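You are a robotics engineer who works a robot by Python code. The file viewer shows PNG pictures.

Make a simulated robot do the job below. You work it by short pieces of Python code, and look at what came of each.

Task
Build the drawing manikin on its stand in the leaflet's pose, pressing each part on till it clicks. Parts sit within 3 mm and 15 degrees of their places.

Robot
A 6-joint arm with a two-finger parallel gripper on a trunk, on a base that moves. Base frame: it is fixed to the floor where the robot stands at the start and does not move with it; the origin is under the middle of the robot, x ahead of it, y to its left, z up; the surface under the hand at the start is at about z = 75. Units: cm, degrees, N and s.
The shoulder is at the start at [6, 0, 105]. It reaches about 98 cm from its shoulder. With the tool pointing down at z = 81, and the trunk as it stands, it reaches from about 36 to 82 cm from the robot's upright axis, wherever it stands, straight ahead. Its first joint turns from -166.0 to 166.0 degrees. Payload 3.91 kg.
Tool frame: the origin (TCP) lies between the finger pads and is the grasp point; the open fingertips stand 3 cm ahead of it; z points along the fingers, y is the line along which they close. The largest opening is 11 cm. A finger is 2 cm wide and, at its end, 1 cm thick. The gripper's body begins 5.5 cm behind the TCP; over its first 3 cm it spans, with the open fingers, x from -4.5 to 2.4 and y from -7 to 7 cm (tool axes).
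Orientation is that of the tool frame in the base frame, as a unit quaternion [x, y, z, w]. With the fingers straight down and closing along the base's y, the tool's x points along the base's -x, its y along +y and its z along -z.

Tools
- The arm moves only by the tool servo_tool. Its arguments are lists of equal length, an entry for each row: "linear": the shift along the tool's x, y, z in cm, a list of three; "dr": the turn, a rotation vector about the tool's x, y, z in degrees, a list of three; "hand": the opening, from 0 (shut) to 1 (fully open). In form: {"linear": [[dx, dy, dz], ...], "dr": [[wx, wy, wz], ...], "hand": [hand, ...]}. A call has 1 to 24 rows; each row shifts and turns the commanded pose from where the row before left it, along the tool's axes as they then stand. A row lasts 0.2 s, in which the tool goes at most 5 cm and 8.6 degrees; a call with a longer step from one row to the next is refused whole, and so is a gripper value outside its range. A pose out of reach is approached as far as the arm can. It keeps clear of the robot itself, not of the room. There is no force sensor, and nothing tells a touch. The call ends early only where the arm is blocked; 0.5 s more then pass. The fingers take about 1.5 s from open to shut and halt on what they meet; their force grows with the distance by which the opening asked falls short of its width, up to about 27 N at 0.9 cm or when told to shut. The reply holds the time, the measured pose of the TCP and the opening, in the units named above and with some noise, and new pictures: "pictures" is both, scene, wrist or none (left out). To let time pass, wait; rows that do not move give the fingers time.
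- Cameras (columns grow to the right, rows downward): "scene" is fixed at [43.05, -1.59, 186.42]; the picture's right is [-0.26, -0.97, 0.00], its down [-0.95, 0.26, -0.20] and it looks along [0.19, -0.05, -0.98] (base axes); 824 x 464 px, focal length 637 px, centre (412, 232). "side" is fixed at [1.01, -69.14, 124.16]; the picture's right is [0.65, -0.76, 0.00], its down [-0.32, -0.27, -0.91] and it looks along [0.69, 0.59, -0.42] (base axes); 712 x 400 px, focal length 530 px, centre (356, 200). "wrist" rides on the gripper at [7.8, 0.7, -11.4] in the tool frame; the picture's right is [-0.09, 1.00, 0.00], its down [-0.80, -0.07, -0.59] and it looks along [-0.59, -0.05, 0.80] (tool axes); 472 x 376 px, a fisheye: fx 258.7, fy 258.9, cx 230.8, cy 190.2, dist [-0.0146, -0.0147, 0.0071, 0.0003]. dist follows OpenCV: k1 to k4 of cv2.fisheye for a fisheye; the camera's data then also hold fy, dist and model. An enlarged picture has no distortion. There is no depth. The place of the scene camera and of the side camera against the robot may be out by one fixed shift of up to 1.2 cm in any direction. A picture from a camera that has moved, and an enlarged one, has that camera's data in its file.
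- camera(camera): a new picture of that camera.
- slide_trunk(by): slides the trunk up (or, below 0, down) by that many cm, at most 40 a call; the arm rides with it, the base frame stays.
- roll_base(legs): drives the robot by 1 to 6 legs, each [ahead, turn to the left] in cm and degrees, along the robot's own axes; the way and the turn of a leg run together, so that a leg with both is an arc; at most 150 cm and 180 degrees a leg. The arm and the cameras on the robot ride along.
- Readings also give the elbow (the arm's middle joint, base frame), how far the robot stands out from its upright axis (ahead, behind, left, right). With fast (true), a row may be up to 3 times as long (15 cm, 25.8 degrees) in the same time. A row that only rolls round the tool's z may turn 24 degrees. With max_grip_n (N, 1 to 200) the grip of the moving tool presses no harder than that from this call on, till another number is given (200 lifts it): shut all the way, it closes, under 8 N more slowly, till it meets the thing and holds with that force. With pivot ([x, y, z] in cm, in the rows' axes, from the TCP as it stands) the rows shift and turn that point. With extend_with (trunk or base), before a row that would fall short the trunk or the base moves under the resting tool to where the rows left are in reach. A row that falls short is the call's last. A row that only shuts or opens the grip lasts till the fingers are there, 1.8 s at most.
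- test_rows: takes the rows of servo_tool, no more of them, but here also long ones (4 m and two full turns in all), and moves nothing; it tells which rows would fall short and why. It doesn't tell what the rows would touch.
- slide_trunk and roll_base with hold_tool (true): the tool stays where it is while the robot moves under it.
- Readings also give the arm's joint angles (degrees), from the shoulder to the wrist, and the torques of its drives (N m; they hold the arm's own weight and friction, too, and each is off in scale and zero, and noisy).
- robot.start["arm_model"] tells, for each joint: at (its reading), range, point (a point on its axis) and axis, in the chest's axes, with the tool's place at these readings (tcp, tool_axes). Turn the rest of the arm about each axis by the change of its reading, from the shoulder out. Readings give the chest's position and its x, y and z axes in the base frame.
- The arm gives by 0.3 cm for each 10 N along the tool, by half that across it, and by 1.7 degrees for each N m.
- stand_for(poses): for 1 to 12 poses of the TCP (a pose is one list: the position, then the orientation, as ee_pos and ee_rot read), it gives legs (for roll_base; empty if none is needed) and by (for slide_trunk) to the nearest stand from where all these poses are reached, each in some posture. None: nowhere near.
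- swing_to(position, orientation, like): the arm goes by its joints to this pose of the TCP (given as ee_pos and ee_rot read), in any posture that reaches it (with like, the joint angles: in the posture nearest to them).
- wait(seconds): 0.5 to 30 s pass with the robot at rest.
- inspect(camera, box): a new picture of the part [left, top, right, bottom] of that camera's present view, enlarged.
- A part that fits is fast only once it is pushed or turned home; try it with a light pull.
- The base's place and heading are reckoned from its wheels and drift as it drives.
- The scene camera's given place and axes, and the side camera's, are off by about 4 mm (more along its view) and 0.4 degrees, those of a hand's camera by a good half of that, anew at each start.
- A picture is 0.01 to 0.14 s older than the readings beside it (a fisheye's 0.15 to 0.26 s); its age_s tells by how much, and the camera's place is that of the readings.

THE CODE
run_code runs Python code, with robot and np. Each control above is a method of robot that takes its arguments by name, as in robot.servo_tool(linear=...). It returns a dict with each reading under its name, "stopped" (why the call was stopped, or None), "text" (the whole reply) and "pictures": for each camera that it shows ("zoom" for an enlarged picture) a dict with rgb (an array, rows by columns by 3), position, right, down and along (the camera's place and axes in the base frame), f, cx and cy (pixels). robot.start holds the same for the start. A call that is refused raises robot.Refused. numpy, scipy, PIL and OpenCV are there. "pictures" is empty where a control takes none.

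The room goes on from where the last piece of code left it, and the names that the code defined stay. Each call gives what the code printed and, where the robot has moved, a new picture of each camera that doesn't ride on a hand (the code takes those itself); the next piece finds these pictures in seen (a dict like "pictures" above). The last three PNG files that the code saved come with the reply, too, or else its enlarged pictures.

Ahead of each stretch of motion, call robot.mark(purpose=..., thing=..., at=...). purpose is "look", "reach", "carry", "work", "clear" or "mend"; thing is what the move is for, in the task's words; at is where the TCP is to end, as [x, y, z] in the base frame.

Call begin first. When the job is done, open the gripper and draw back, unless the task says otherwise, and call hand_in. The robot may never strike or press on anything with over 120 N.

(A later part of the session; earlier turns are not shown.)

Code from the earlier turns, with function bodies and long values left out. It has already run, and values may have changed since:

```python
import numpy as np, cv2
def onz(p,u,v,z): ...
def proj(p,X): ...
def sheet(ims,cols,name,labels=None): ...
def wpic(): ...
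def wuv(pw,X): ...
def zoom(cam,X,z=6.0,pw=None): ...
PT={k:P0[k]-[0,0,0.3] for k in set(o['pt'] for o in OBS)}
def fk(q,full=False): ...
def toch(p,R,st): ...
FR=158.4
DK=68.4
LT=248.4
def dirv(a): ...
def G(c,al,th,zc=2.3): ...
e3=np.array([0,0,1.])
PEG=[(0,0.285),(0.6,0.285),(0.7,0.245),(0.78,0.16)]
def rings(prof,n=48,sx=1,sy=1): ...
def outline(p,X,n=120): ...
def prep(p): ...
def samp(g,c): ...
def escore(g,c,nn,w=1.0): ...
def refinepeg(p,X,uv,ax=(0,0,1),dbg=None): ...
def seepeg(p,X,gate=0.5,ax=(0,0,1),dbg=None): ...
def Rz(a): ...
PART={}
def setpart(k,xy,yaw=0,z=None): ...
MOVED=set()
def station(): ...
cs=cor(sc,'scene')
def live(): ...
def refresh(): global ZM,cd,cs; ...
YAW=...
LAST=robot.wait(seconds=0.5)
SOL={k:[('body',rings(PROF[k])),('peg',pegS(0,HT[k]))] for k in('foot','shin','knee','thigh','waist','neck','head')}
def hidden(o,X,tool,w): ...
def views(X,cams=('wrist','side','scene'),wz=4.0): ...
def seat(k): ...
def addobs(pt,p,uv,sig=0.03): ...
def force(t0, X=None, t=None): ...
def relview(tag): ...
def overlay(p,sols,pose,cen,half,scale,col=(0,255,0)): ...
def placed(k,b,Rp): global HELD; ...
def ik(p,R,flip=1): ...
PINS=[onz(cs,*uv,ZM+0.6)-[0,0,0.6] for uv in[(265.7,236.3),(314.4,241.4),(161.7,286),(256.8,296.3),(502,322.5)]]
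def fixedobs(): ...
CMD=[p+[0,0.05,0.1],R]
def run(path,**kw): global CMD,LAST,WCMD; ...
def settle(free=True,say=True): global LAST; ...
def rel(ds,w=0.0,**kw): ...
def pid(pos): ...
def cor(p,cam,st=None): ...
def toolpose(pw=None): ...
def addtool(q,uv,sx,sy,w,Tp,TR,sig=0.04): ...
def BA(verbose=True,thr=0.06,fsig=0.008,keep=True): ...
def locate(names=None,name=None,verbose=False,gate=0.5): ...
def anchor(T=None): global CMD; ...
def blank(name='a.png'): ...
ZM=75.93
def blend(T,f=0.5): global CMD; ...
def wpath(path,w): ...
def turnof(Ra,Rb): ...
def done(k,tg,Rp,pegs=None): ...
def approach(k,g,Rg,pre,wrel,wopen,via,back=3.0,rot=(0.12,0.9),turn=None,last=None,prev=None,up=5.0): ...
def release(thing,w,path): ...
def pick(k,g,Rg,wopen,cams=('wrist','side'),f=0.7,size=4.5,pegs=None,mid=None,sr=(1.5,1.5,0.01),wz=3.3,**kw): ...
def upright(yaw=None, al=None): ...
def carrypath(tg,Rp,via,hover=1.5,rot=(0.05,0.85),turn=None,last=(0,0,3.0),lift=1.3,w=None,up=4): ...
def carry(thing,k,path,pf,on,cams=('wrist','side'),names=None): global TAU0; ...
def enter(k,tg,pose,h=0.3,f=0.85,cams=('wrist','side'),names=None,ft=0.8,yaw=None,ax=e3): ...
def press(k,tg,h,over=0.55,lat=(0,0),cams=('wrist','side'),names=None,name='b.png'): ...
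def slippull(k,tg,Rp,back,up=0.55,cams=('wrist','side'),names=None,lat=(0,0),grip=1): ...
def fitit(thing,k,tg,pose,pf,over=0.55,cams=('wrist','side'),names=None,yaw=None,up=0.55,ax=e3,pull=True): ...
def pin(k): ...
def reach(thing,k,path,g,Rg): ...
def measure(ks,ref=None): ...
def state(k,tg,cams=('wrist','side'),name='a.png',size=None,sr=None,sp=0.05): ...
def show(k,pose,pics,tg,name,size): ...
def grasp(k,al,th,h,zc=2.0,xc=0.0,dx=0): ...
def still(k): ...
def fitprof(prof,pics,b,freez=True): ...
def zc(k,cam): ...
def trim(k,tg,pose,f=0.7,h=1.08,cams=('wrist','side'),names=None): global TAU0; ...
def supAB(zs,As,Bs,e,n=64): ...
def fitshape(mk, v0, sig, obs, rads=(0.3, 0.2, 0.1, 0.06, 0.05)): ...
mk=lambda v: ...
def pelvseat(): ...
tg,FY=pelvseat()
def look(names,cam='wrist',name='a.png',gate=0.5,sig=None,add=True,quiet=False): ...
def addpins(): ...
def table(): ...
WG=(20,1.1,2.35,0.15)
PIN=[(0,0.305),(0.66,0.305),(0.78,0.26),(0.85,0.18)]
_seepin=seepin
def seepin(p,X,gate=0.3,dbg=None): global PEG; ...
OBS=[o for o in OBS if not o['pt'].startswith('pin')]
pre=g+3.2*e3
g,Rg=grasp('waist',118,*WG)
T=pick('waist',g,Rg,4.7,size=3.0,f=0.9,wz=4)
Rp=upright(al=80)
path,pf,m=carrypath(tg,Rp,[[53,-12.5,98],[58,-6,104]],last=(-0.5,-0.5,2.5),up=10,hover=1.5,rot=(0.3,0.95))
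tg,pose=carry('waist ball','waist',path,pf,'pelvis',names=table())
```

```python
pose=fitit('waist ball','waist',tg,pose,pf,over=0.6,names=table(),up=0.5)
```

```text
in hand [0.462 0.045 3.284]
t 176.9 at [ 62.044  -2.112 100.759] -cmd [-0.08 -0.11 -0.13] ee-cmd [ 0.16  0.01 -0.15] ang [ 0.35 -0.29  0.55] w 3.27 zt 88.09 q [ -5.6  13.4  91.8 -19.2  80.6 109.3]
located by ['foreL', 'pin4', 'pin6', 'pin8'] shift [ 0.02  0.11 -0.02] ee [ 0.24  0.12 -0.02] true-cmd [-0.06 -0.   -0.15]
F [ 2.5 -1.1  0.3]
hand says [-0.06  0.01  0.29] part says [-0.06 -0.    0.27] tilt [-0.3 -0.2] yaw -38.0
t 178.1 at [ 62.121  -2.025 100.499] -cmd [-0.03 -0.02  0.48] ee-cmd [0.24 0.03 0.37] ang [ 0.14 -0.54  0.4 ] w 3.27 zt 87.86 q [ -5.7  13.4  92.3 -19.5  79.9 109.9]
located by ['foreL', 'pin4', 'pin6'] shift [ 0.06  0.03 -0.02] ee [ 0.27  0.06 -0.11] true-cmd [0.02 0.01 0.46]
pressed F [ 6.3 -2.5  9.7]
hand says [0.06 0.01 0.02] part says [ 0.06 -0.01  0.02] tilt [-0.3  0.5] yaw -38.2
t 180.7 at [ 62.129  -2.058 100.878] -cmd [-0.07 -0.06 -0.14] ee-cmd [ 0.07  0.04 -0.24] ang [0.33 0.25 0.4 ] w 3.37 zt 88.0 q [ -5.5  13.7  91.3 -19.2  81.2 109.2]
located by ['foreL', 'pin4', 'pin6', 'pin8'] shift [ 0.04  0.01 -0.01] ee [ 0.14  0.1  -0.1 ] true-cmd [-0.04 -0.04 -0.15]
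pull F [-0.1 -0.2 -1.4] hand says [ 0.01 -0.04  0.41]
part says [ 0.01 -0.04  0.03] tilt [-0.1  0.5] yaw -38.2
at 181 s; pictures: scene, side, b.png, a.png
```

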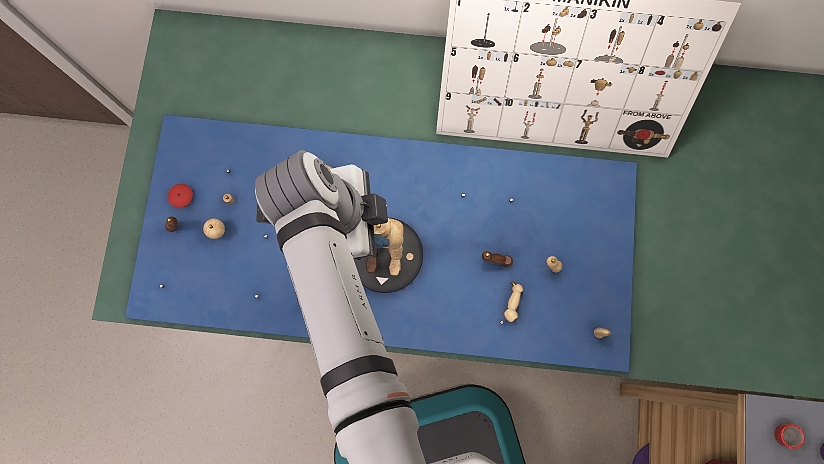

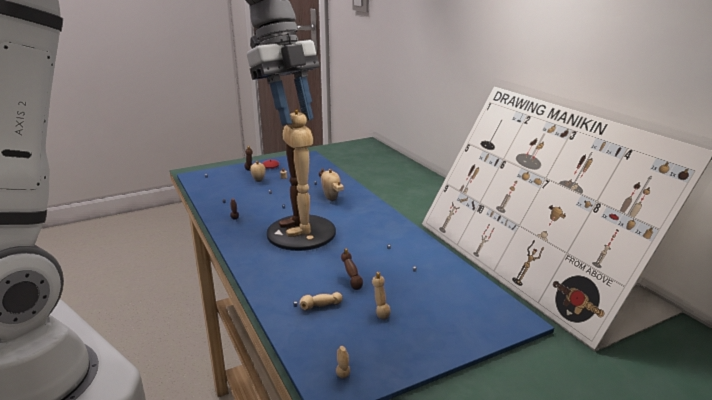

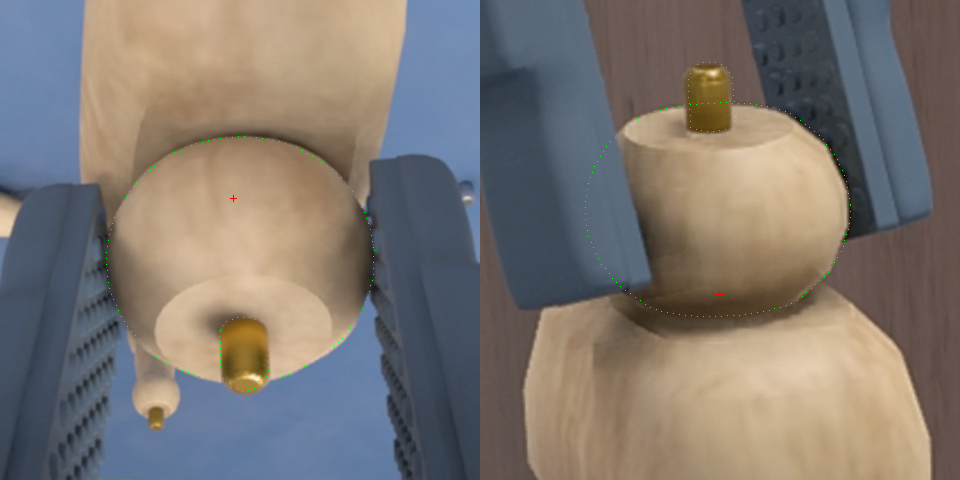

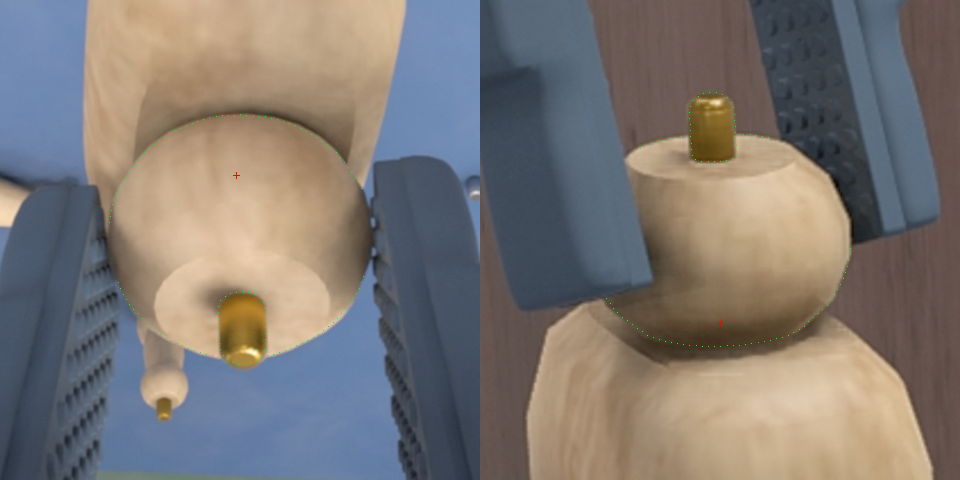

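```python
done('waist',tg,Rz(0))
setpart('beret',onz(cs,180,195,ZM+0.6));setpart('handD',onz(cs,306,301,ZM+0.8)+[-0.05,0.03,0],68.5);setpart('handL',onz(cs,599.5,332.5,ZM+0.8)+[-0.05,0.05,0],68.5)
c0=seat('waist');sD=c0+4.2*dirv(DK)+4.7*e3;sL=c0+4.2*dirv(LT)+4.7*e3
poses={'chest':G(PART['chest'][0]+4.2*e3,DK,15),'pchest':G(c0+4.2*e3,DK,15),'neck':G(PART['neck'][0]+e3,130,15),'pneck':G(c0+7*e3,130,15),'head':G(PART['head'][0]+2.6*e3,130,15),'beret':G(PART['beret'][0]+0.6*e3,140,8),'pberet':G(c0+12.4*e3,140,8),
'upD':G(PART['upD'][0]+e3,LT,-15),'pupD':G(sD+e3,LT,-15),'foreD':G(PART['foreD'][0]+e3,DK,8),'pforeD':G(sD+3.83*dirv(DK)+5.5*e3,DK,8),'foreL':G(PART['foreL'][0]+e3,LT,15),'pforeL':G(sL+3.83*dirv(LT)+5.5*e3,LT,15),
'handD':G(PART['handD'][0]+e3,DK,15),'phandD':G(sD+2.3*dirv(DK)+13*e3,DK,15),'handL':G(PART['handL'][0]+e3,LT,15),'phandL':G(sL+2.3*dirv(LT)+13*e3,LT,15)}
sh=0.81*dirv(LT)+0.586*e3
for psi in(0,25,40):
    back=np.cos(np.radians(psi))*dirv(FR)+np.sin(np.radians(psi))*sh;z=-back;x=-sh-(-sh@z)*z;x/=np.linalg.norm(x)
    poses['pupL%d'%psi]=(sL+e3+2.3*sh-2.2*z,np.c_[x,np.cross(z,x),z])
for k,v in poses.items():
    print('%8s'%k,end=' ')
    for zt in(88,94,100):
        q=ik(*toch(*v,(8,0,0,zt)));print('%-34s'%(None if q is None else np.round(q).astype(int)),end='')
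    print()
```

```text
chest [ -9  45  68 -13  75 125]         [ -9  49  71 -14  68 126]         [ -9  54  72 -15  63 128]         
  pchest [ -3  14  83 -14  90 116]         [ -3  14  91 -14  81 118]         [ -3  17  98 -14  73 120]         
    neck [-23  47  71 -17  59  81]         [-23  51  73 -18  53  83]         [-23  56  73 -19  48  86]         
   pneck [ -2   5  90 -12  77  54]         [ -2   5  98 -13  68  56]         [ -2   7 106 -14  59  59]         
    head [-27  41  79 -17  58  86]         [-27  45  81 -19  52  89]         [-27  50  82 -21  46  92]         
   beret [-26  58  48  -8  71  68]         [-26  62  51  -8  64  69]         [-26  66  52  -8  59  70]         
  pberet [ 1  8 77 -5 89 39]               [ 1  7 87 -5 80 40]               [ 1  7 96 -5 71 41]               
     upD [ 21  22 115 -22  45 -74]         [ 21  29 117 -25  37 -69]         [ 21  36 117 -31  30 -63]         
    pupD [ -7  17  76 -13  94 -61]         [ -7  17  85 -13  85 -59]         [ -7  19  92 -13  77 -57]         
   foreD [-29  58  47  -5  80 141]         [-29  61  51  -5  74 142]         [-29  66  52  -5  69 142]         
  pforeD [ -8  19  66  -7 100 119]         [ -8  17  77  -7  90 120]         [ -8  18  85  -7  81 121]         
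   foreL [  45   27  107   17   53 -125]   [  45   33  109   19   46 -128]   [  45   39  109   22   39 -131]   
  pforeL [ 20   7  82  15  91 -88]         [ 20   7  91  15  82 -91]         [ 20   8 100  16  73 -93]         
   handD [-21  25 110 -13  56 141]         [-21  31 112 -15  48 144]         [-21  38 112 -17  41 147]         
  phandD [-10  24  46 -14 117 115]         [-10  20  62 -13 105 118]         [-10  18  74 -13  96 121]         
   handL [  60   21  116   15   52 -138]   [  60   28  118   17   44 -141]   [  60   35  119   20   37 -145]   
  phandL [ 18  10  66  15 102 -83]         [ 18   8  79  15  92 -86]         [ 18   7  89  15  83 -88]         
   pupL0 [   0  -14  144 -149   45 -149]   [   0   -5  150 -154   57 -141]   [   0    6  153 -157   70 -134]   
  pupL25 [ 18 -18 138 130  22 -80]         [ 18 -13 144 146  31 -98]         [  18   -4  149  155   43 -108]   
  pupL40 [ 27 -15 131  87  36 -43]         [ 27 -10 137 102  37 -61]         [ 27  -4 142 116  41 -79]
at 181 s; pictures: none, as the robot has not moved
```

```python
CG=(15,4.2,2.0)
g,Rg=grasp('chest',68.5,*CG);pre=g+4.2*e3
path=approach('chest',g,Rg,pre,4.1,5.3,[[70,6,104],[77,6,97]],prev='waist',back=4,up=6,rot=(0.15,0.85))
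q=ik(*toch(g-3*Rg[:,2],Rg,station()));print(fk(q,True)[2]+[8,0,88])
```

```text
clear: {'tip': (0.82, 'pelvis', 0), 'finger': (2.92, 'pelvis', 0)} rows 10
  q min [-12  13  54 -19  79 110] max [ -6  44  91 -13  97 124] end [ -9  44  65 -13  79 124] max step [ 2  7 10  1  5  2]
  from waist {'tip': 0.35, 'finger': 1.44}
clear: {'tip': (0.71, 'chest', 3), 'finger': (0.97, 'chest', 3), 'body': (4.97, 'chest', 3)} rows 3
  q min [ -9  44  65 -13  74 124] max [ -9  46  68 -13  79 125] end [ -9  46  68 -13  74 125] max step [0 1 1 0 2 1]
[[ 13.99    0.     72.02 ]
 [ 13.99    0.001  88.02 ]
 [ 44.828   4.686 113.34 ]
 [ 57.053   6.542 112.018]
 [ 79.805  10.004 101.866]
 [ 79.14    8.318  95.104]]
at 181 s; pictures: none, as the robot has not moved
```

```python
release('waist ball',4.1,path);T=reach('chest','chest',path,g,Rg);measure(['waist']);print(addpins())
assert still('chest')
PINS.append(pin('chest'));v=PT['shD']-PT['shL'];YAW['chest']=np.degrees(np.arctan2(v[1],v[0]));refresh();print(YAW['chest'],PT['shD']-PT['chest'],PT['shL']-PT['chest'])
g,Rg=grasp('chest',68.5,*CG);bC=PART['chest']
_table=table
T=pick('chest',g,Rg,5.3,size=5.5,f=0.8,wz=2.6,pegs=['chest','shL','shD'],sr=(1,1,2),cams=('wrist','side','scene'))
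```

```text
t 184.3 at [77.771  5.09  86.326] -cmd [-0.09  0.02  0.06] ee-cmd [ 0.1   0.03 -0.21] ang [0.31 0.11 0.42] w 5.29 zt 88.0 q [ -8.6  43.9  64.9 -13.   79.2 123.1]
located by ['shL', 'shD', 'pin0', 'pin1'] shift [ 0.03 -0.02 -0.21] ee [ 0.19  0.01 -0.28] true-cmd [-0.06  0.   -0.14]
waist views 2 from stand [-0.01 -0.14 22.09]
['pin7', 'pin9', 'pin10']
wrist sees chest [0.   0.04]
68.43237664422054 [ 1.545  3.91  -1.304] [-1.544 -3.906 -1.306]
t 186.5 at [77.857  5.245 82.067] -cmd [-0.01  0.18 -0.01] ee-cmd [ 0.21  0.1  -0.02] ang [ 0.16  0.3  -0.09] w 3.57 zt 88.0 q [ -8.6  46.   67.5 -13.2  74.7 124.7]
located by ['pin0', 'pin1', 'pin5'] shift [ 0.03 -0.09 -0.03] ee [ 0.21 -0.08 -0.02] true-cmd [ 0.02  0.09 -0.04]
chest fit base [77.695  4.584 75.97 ] shift [ 0.023 -0.001  0.029] turn [-0.1  0.1  0. ] tilt [0.1 0.1] yaw 68.5 sd [0.03 0.02 0.01] [0.3 0.5 0.2] med|e| 0.006
in hand [0.982 0.07  6.014]
at 187 s; pictures: scene, side, a.png
```

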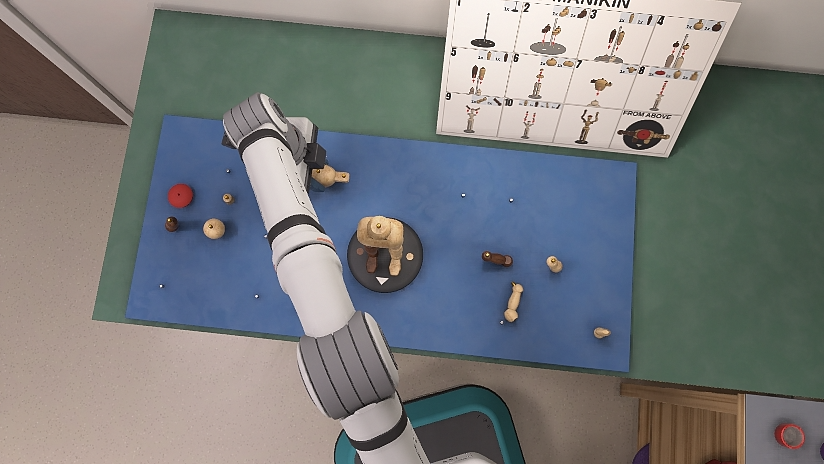

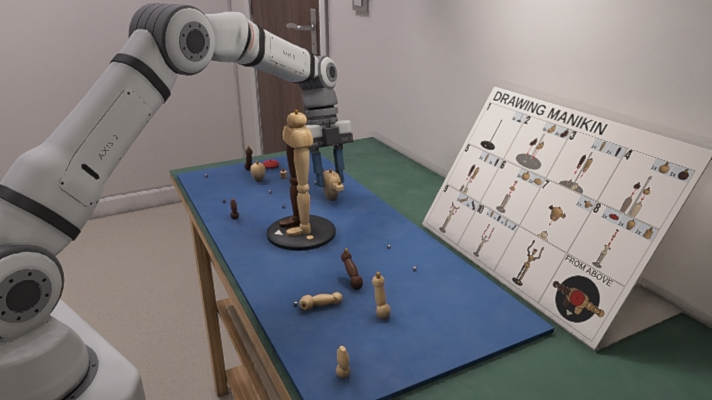

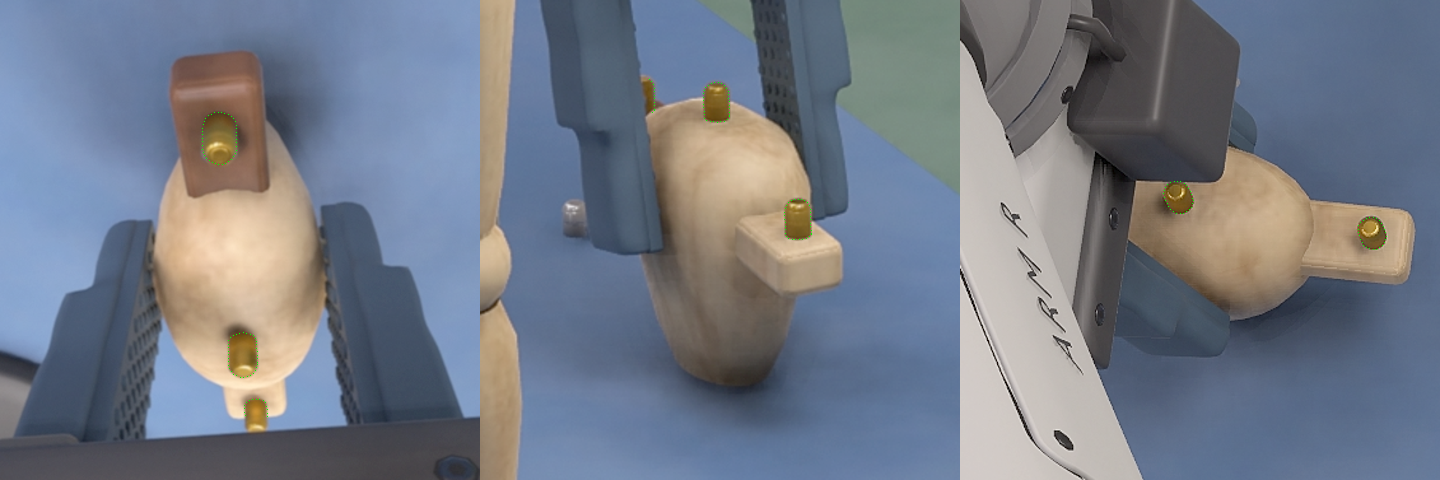

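```python
zs=[0,1.0,2.2,3.5,4.6,5.4,6.0];mk=lambda v:supAB(zs,v[:7],v[7:14],2.0)
pics=views(bC[0]+3*e3,('wrist','side'),2.6)
v=fitshape(mk,[1.4,1.95,2.45,2.85,2.9,2.4,1.0,1.0,1.35,1.65,1.87,1.87,1.55,0.7],[0.3]*14,[(zc('chest','scene'),bC,None),(zc('chest','side'),bC,None),(pics[0],bC,T),(pics[1],bC,T)])
SOL['chest']=[('body',mk(v))]+SOL['chest'][1:]
sheet([overlay(p_,SOL['chest'],bC,bC[0]+3*e3,4.6,480) for p_ in[zc('chest','scene'),zc('chest','side')]+pics],4,'b.png')
CMD[0]=CMD[0]+0.4*(T[0]-CMD[0])
tg=seat('waist');Rp=Rz(FY)
path,pf,m=carrypath(tg,Rp,[[77,5,104],[69,1,111]],last=(0.5,0.3,3.0),up=12,hover=1.5)
```

```text
shape [1.58 2.12 2.53 2.77 2.87 2.55 1.35 0.99 1.35 1.63 1.89 1.86 1.57 0.92] med 0.008
clear: {'tip': (3.91, 'pins', 0), 'held': (0.88, 'pins', 0)} rows 12
  q min [ -9  14  41 -14  76 114] max [ -3  45  81 -13 109 124] end [ -3  14  81 -13  92 115] max step [ 1  8 12  0  6  1]
clear: {'tip': (2.76, 'waist', 0), 'finger': (4.93, 'waist', 0)} rows 1
  q min [ -3  14  83 -13  90 115] max [ -3  14  83 -13  90 115] end [ -3  14  83 -13  90 115] max step [0 0 0 0 0 0]
  lean [68.4 14.9]
at 187 s; pictures: b.png
```

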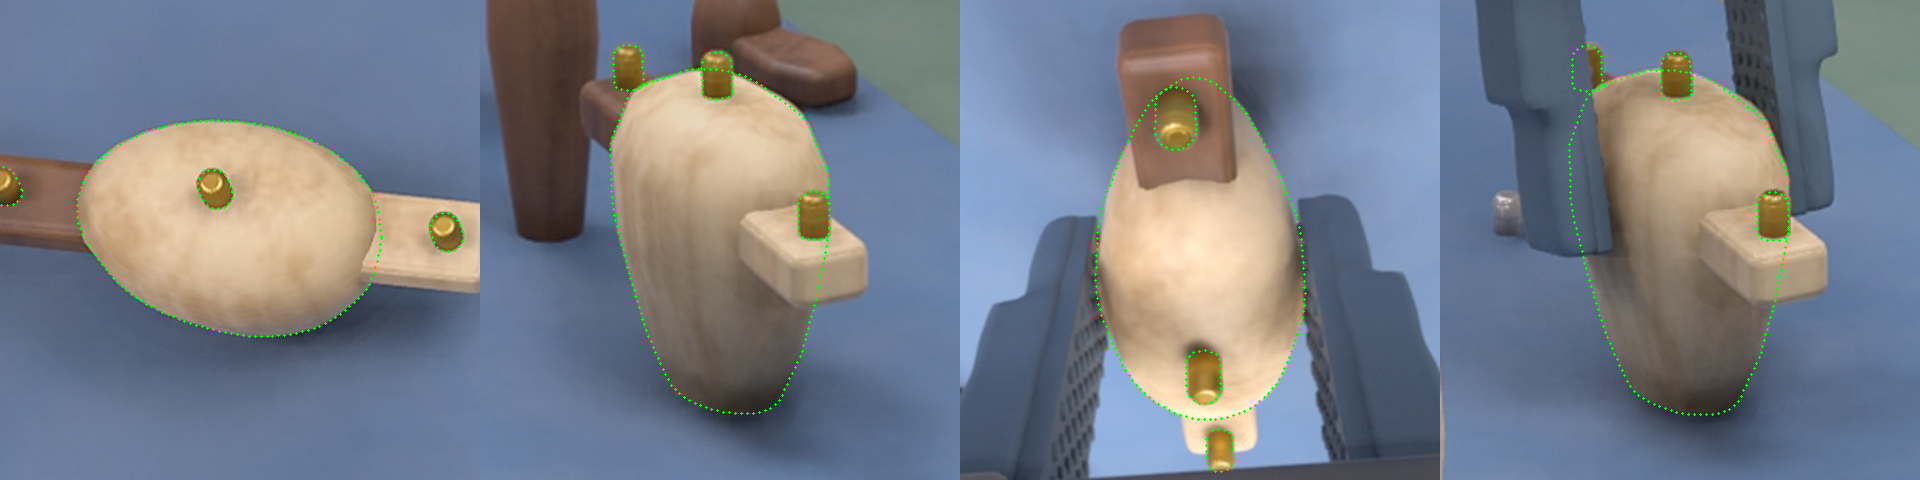

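```python
path,pf,m=carrypath(tg,Rp,[[74,4,102],[68,0,110]],last=(0.5,0.3,3.0),up=10,hover=1.5)
assert m>0.7
tg,pose=carry('chest','chest',path,pf,'waist',names=table(),cams=('wrist','side','scene'))
```

```text
clear: {'tip': (3.91, 'pins', 0), 'held': (0.88, 'pins', 0)} rows 11
  q min [ -9  14  54 -13  76 114] max [ -3  45  81 -13 103 124] end [ -3  14  81 -13  92 115] max step [ 1  6 10  0  5  2]
clear: {'tip': (2.76, 'waist', 0), 'finger': (4.93, 'waist', 0)} rows 1
  q min [ -3  14  83 -13  90 115] max [ -3  14  83 -13  90 115] end [ -3  14  83 -13  90 115] max step [0 0 0 0 0 0]
  lean [68.4 14.9]
t 189.8 at [ 61.813  -2.134 106.936] -cmd [-0.43 -0.01 -0.07] ee-cmd [-0.12  0.15 -0.09] ang [ 0.05 -0.02 -0.03] w 3.57 zt 88.0 q [ -3.3  13.5  81.2 -13.4  91.7 115.3]
located by ['pin4', 'pin6', 'pin8'] shift [ 0.16  0.08 -0.  ] ee [ 0.31  0.16 -0.03] true-cmd [-0.27  0.07 -0.07]
hand says [-0.27  0.07  1.43] part says [-0.33  0.06  1.36] tilt [ 0.3 -0.1] yaw 68.1
at 190 s; pictures: scene, side, a.png
```

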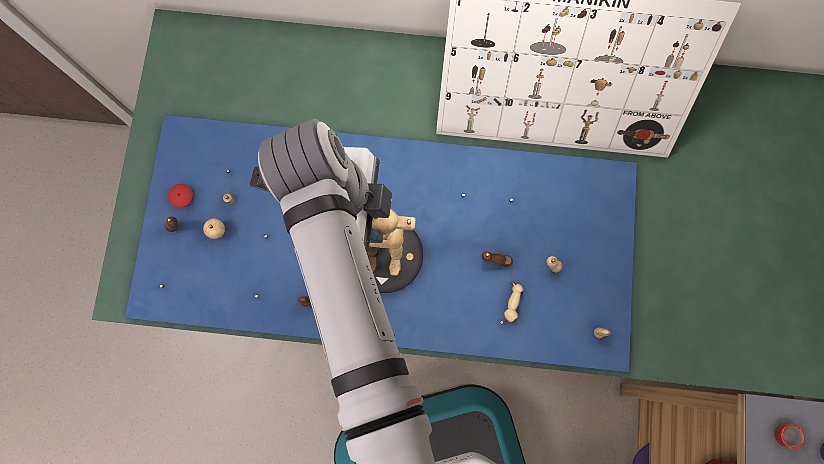

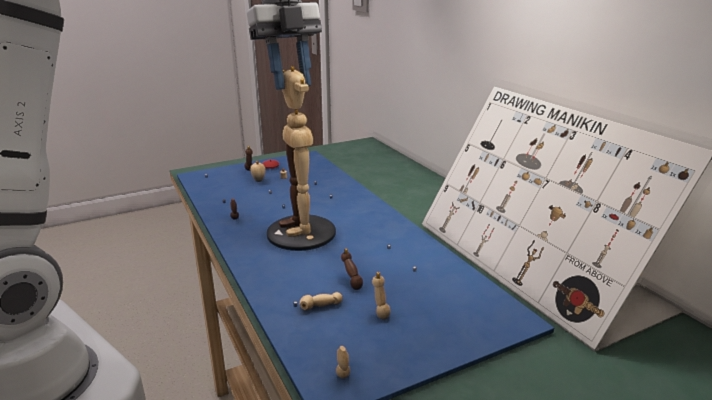

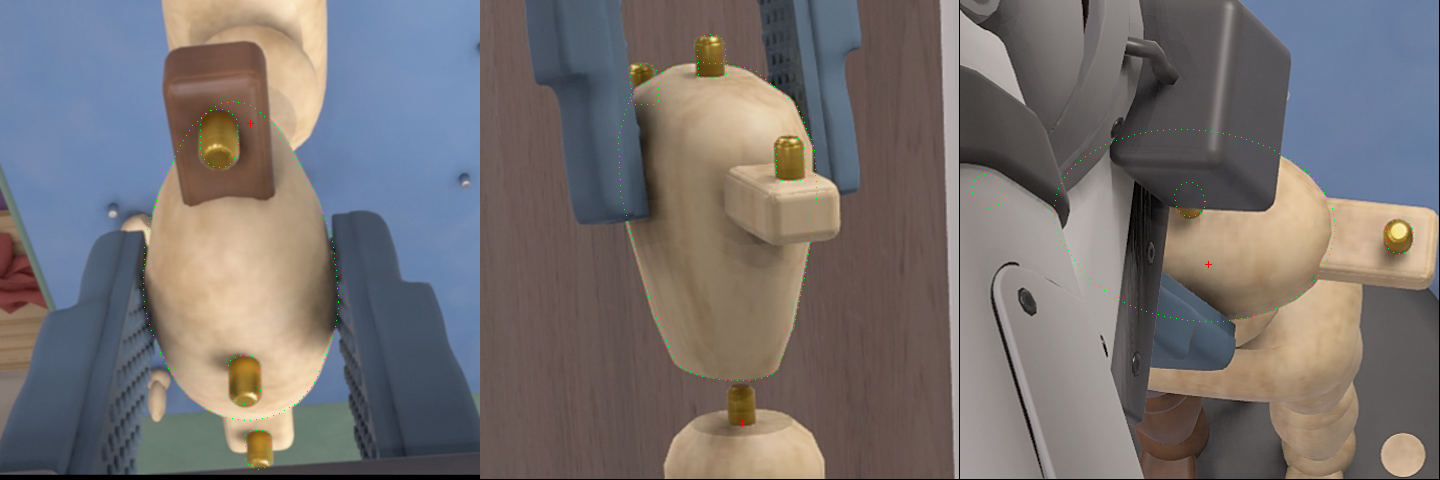

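```python
import inspect as _i
pose=trim('chest',tg,pose,f=0.8,cams=('wrist','side','scene'),names=table())
print(LAST['gripper_width'])
```

```text
in hand [0.967 0.015 6.086]
t 190.9 at [ 62.272  -2.134 106.697] -cmd [-0.23  0.04 -0.02] ee-cmd [0.06 0.14 0.06] ang [-0.04 -0.05 -0.06] w 3.57 zt 88.0 q [ -3.1  14.2  80.8 -13.4  91.5 115.2]
located by ['pin4', 'pin6', 'pin8'] shift [0.13 0.08 0.02] ee [0.29 0.09 0.08] true-cmd [-0.1   0.12 -0.  ]
hand says [0.11 0.05 1.15] part says [ 0.08 -0.04  1.09] tilt [0.2 0.2] yaw 68.4
3.57
at 191 s; pictures: scene, side, a.png
```

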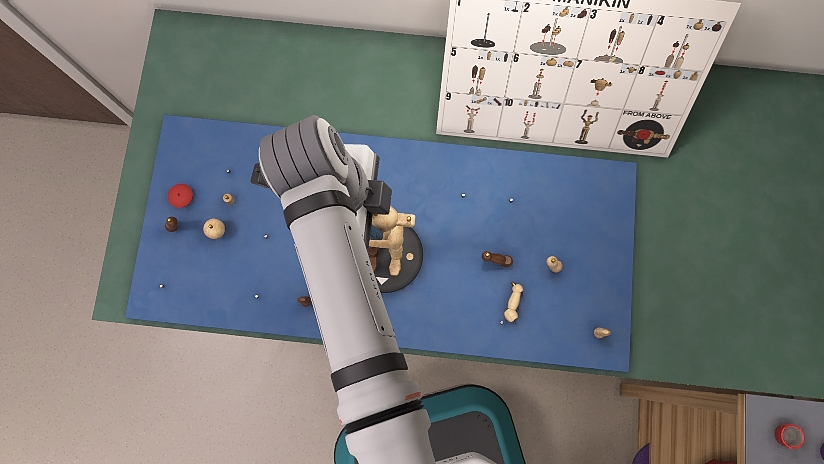

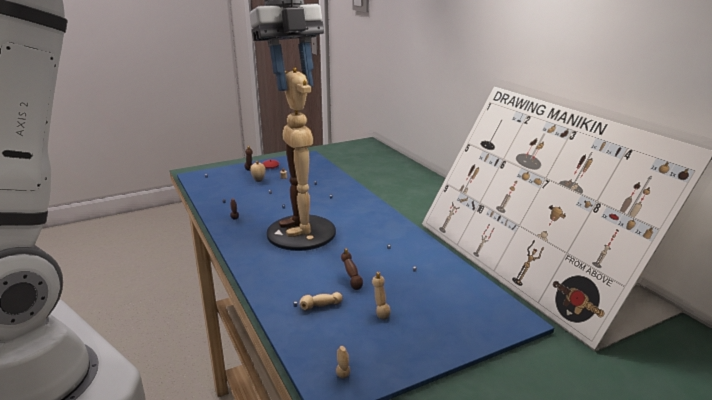

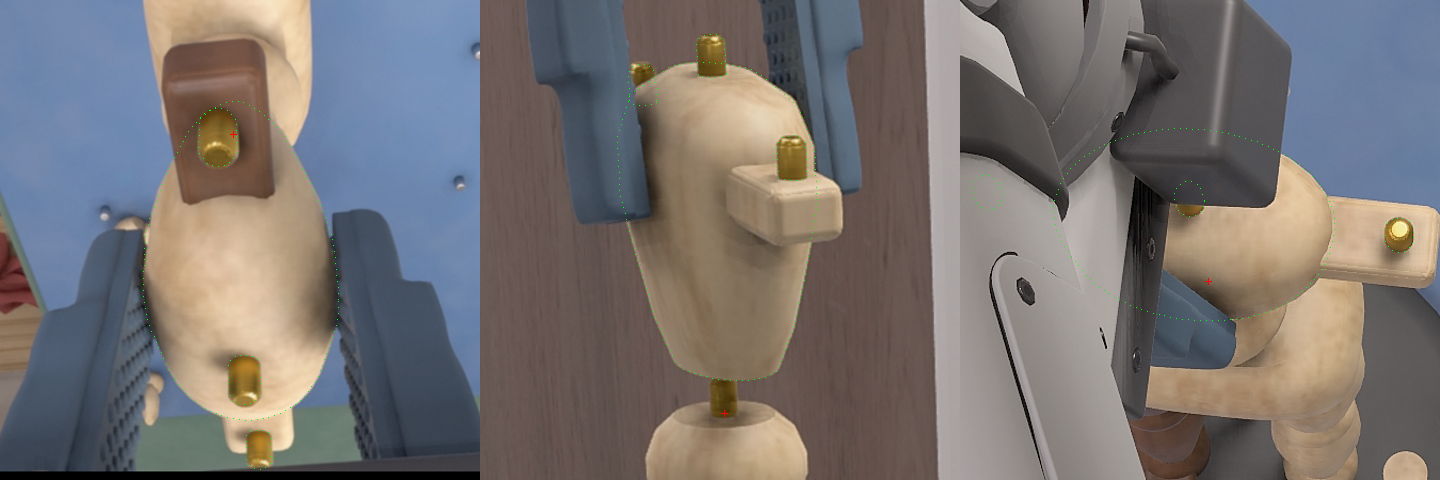

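```python
blend(toolpose(),0.95)
pose=fitit('chest','chest',tg,pose,pf,over=0.6,cams=('wrist','side','scene'),names=table(),yaw=FY)
```

```text
in hand [0.891 0.029 6.164]
t 192.4 at [ 62.15   -2.165 105.889] -cmd [-0.16 -0.12 -0.04] ee-cmd [ 0.16 -0.16 -0.04] ang [-0.12  0.23 -0.05] w 3.57 zt 88.0 q [ -3.1  14.   82.2 -13.4  90.3 115.5]
located by ['pin4', 'pin6', 'pin8'] shift [ 0.13  0.02 -0.01] ee [ 0.32 -0.05  0.  ] true-cmd [-0.03 -0.1  -0.05]
F [-0.5  0.   0.1]
hand says [-0.04 -0.12  0.25] part says [-0.03 -0.06  0.3 ] tilt [0.4 0.1] yaw 68.3
t 193.6 at [ 62.122  -2.184 105.544] -cmd [-0.19 -0.13  0.51] ee-cmd [ 0.07 -0.1   0.47] ang [-0.39  0.1  -0.1 ] w 3.57 zt 88.0 q [ -3.3  14.   82.8 -13.6  89.7 115.8]
located by ['pin6', 'pin8'] shift [ 0.17  0.07 -0.06] ee [ 0.26  0.03 -0.04] true-cmd [-0.02 -0.07  0.46]
pressed F [-1.4 -1.   6.5]
hand says [-0.01 -0.12 -0.13] part says [ 0.01  0.03 -0.04] tilt [ 0.3 -0.1] yaw 68.1
NOT SEATED
at 194 s; pictures: scene, side, a.png, b.png
```

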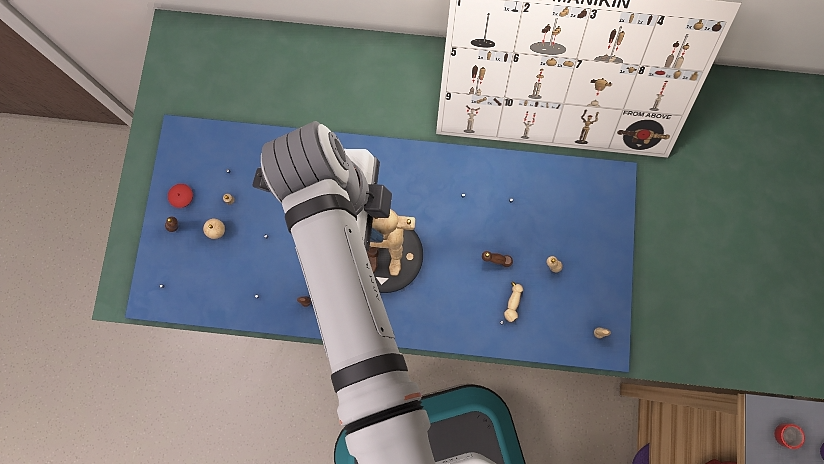

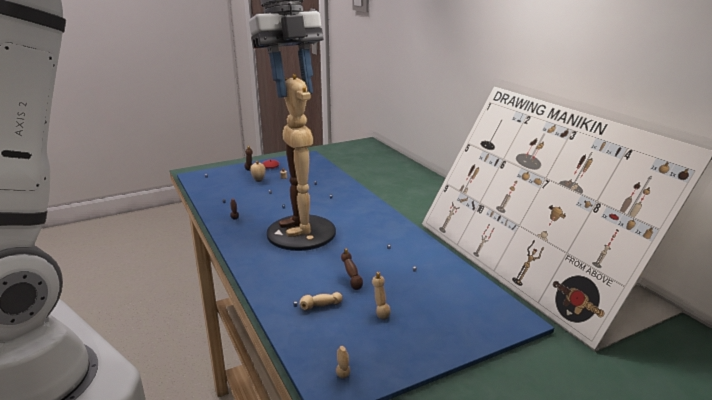

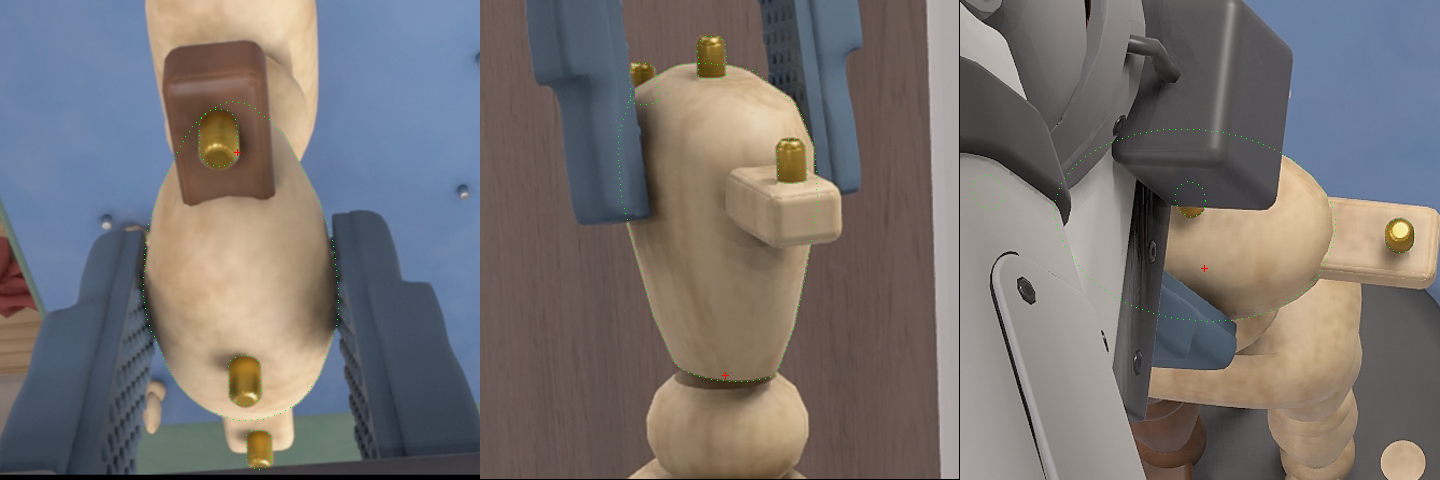

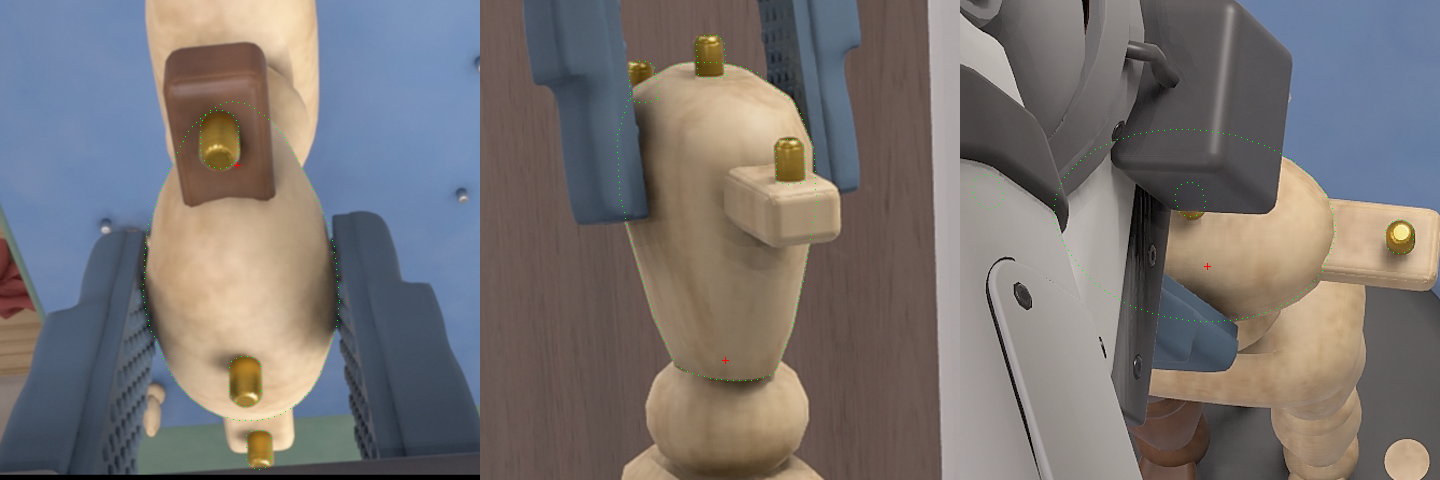

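```python
pose=slippull('chest',tg,pose[1],0.5,0.55,('wrist','side','scene'),table())
```

```text
t 195.9 at [ 62.238  -2.158 106.145] -cmd [-0.08 -0.11  0.06] ee-cmd [ 0.2  -0.05 -0.05] ang [ 0.3   0.3  -0.06] w 3.67 zt 87.99 q [ -2.9  14.1  81.9 -12.9  90.5 115.2]
located by ['pin6', 'pin8'] shift [ 0.1   0.05 -0.07] ee [ 0.27  0.06 -0.12] true-cmd [ 0.02 -0.06 -0.01]
pull F [-1.4  0.  -0.5] hand says [ 0.01 -0.03  0.44]
part says [-0.01 -0.03 -0.01] tilt [0.5 0.1] yaw 68.3
at 196 s; pictures: scene, side, a.png
```

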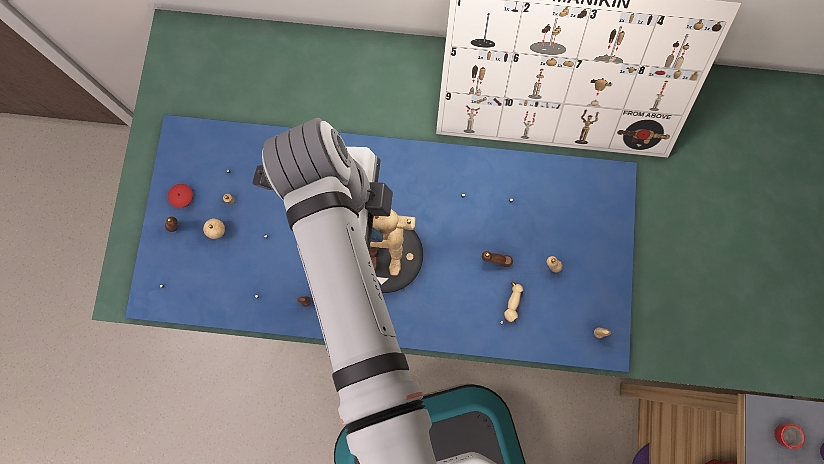

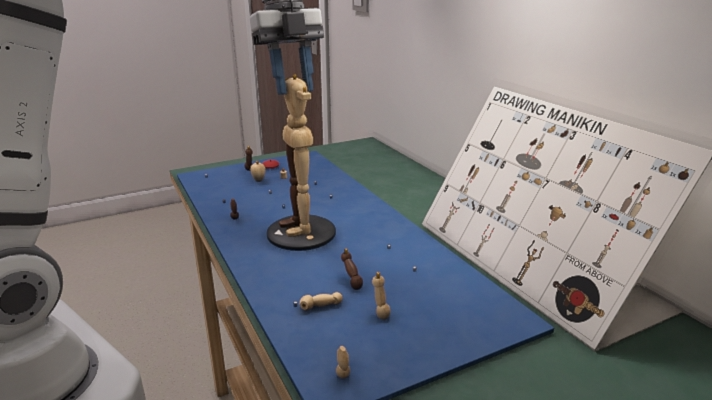

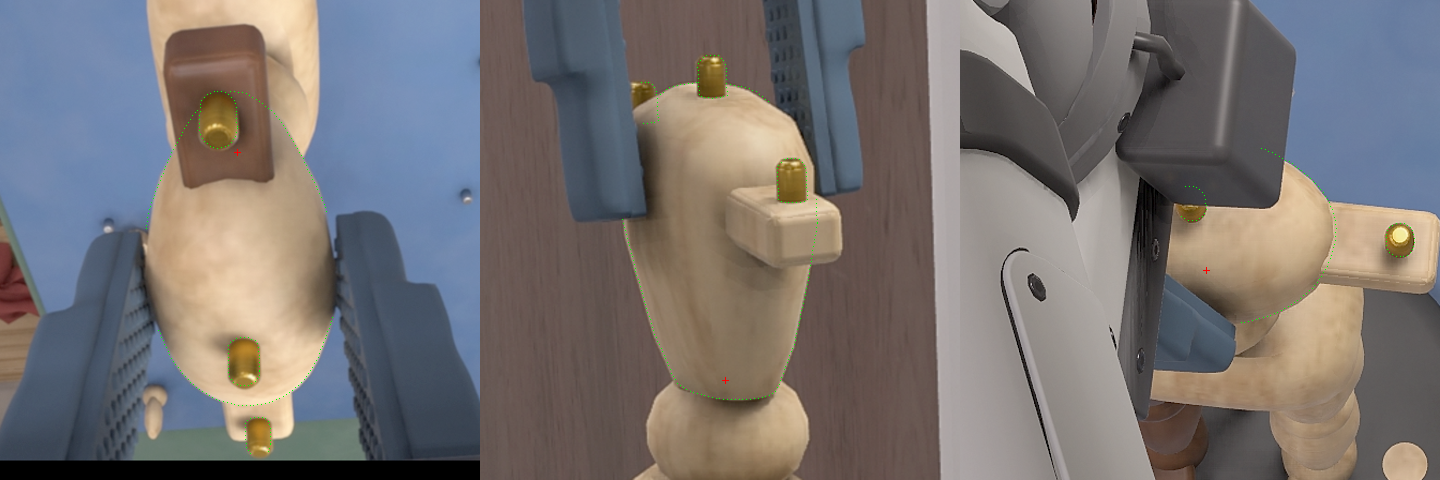

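```python
done('chest',tg,Rz(FY),pegs={'chest':(0,6),'shD':(4.2,4.7),'shL':(-4.2,4.7)})
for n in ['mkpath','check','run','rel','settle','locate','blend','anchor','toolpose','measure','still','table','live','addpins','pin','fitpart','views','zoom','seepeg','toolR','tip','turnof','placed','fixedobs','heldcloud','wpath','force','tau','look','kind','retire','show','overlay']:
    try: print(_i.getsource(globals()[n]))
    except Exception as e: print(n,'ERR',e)
print({k:(v[0].round(2),round(np.degrees(np.arctan2(v[1][1,0],v[1][0,0])),1)) for k,v in PART.items()})
print({k:np.round(v,2) for k,v in PT.items()})
```

```text
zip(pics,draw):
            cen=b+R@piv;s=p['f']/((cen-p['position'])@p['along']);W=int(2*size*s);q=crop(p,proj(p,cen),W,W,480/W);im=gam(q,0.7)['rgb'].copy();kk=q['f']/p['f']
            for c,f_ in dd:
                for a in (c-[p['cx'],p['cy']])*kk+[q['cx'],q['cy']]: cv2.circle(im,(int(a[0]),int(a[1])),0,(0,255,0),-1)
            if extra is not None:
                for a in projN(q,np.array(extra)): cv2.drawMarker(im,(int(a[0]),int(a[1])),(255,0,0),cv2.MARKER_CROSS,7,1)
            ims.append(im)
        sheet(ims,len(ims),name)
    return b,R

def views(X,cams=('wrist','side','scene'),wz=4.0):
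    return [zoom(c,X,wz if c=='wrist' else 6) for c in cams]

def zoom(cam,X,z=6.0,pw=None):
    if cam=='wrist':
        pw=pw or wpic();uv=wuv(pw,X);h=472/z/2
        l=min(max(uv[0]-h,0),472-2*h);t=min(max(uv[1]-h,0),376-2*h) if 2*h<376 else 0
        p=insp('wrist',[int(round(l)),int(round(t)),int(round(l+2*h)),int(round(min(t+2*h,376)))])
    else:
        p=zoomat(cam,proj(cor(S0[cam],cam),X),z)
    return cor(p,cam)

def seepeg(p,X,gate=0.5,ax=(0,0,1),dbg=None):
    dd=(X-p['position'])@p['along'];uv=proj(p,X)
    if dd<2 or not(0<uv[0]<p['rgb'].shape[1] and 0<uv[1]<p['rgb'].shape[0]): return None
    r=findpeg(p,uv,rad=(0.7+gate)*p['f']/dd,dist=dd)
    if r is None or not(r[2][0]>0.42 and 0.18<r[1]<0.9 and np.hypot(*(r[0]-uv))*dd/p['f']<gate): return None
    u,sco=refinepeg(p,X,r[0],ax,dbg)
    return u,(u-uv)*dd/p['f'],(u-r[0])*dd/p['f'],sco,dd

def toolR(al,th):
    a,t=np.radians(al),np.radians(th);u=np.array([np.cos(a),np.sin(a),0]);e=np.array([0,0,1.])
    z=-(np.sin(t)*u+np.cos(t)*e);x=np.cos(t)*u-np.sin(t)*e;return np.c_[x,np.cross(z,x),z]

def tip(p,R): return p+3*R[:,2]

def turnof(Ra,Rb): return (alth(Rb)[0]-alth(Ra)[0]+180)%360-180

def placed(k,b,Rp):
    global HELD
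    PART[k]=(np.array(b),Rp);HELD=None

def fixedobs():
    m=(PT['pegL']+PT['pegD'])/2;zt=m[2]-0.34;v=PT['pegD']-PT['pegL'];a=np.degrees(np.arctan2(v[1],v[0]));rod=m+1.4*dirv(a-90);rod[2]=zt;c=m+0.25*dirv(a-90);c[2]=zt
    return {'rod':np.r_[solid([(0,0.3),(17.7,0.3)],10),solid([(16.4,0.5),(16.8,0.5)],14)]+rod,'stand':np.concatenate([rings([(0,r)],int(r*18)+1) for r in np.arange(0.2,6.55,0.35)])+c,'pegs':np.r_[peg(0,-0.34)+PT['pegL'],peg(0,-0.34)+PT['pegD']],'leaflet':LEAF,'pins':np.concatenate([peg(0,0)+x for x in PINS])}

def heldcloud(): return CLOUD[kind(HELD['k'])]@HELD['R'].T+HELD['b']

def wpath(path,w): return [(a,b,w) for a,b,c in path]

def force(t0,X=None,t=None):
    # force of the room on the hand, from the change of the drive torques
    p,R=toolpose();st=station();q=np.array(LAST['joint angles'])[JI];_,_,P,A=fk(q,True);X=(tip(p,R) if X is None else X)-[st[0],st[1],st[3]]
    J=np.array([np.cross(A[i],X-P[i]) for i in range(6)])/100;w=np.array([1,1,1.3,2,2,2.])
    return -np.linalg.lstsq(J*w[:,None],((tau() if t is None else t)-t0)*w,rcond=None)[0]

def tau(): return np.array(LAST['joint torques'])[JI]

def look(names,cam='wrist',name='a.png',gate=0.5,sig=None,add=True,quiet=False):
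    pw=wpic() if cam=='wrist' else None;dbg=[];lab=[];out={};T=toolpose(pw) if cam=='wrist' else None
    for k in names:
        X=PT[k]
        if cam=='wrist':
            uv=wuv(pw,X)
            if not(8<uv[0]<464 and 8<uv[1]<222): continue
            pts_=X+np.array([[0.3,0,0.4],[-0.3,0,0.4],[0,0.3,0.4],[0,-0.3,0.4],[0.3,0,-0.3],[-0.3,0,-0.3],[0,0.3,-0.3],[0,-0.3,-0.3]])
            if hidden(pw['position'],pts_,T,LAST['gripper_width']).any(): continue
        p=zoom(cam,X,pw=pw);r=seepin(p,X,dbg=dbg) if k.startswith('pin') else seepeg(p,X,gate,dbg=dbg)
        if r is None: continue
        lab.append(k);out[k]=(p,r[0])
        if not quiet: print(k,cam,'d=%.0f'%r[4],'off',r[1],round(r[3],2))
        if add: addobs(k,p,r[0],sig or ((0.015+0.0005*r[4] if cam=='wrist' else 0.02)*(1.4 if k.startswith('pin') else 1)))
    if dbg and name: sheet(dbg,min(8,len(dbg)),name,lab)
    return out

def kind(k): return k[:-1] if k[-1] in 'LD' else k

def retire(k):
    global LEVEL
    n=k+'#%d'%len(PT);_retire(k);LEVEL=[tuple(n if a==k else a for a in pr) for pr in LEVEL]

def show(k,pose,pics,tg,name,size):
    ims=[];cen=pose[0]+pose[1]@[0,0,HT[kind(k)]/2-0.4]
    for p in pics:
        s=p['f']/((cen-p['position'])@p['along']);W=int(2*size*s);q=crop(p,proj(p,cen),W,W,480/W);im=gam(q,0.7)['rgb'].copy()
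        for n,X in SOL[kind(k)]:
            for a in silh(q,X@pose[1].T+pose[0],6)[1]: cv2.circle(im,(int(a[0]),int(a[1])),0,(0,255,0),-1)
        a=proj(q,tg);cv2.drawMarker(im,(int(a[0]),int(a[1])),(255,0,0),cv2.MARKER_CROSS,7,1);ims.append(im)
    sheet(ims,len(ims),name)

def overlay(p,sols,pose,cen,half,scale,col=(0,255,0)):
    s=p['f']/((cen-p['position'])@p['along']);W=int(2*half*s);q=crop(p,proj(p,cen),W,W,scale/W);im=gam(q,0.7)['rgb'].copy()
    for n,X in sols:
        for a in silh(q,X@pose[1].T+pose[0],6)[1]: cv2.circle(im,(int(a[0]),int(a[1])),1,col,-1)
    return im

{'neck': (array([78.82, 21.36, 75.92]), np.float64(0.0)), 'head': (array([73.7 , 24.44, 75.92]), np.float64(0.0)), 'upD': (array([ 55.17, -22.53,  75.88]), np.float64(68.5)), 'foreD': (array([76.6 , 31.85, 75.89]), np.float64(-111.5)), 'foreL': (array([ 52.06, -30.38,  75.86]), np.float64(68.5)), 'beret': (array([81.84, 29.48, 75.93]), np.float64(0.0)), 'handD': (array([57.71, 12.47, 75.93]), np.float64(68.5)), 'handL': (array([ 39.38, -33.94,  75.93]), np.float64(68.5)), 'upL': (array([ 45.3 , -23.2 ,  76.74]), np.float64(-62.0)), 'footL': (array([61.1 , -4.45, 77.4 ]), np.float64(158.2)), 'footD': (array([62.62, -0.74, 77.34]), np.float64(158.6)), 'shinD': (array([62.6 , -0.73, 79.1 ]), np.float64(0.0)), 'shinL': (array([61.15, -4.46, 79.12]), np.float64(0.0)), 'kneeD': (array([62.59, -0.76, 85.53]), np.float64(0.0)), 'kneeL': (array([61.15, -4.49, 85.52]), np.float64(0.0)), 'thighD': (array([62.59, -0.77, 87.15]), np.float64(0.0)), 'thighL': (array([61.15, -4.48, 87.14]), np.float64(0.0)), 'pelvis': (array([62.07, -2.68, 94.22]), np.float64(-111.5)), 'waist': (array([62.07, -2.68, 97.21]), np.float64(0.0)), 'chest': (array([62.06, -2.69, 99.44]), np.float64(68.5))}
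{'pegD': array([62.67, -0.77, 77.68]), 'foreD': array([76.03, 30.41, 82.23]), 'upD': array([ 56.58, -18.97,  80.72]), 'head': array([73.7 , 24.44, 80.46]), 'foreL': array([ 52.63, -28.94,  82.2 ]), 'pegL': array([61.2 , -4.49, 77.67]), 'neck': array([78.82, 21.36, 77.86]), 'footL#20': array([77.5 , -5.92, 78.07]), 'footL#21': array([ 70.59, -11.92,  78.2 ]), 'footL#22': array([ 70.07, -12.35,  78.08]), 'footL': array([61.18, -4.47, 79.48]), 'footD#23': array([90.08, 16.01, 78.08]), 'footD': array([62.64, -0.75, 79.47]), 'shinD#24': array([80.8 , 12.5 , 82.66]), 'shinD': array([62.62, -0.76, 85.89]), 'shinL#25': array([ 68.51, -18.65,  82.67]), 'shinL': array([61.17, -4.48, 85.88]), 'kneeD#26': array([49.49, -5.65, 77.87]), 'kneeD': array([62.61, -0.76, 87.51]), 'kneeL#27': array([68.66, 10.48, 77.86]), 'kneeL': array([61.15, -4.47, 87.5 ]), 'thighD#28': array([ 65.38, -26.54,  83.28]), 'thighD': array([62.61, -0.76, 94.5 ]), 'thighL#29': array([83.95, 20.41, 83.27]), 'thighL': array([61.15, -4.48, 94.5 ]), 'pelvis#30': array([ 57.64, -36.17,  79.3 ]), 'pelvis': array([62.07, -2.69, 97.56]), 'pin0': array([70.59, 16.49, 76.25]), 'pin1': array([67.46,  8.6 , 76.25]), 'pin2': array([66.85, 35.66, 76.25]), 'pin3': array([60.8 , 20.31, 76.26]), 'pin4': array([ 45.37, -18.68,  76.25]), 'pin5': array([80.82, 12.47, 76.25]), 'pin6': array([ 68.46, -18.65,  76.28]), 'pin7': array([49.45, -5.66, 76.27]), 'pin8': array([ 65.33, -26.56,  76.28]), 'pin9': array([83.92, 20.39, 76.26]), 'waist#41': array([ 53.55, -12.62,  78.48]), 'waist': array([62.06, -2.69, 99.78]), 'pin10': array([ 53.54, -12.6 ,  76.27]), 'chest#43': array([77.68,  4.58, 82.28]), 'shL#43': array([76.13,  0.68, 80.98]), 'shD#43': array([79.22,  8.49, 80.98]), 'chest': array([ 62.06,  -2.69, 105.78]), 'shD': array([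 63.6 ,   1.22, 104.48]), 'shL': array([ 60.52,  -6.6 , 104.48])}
at 196 s; pictures: none, as the robot has not moved
```

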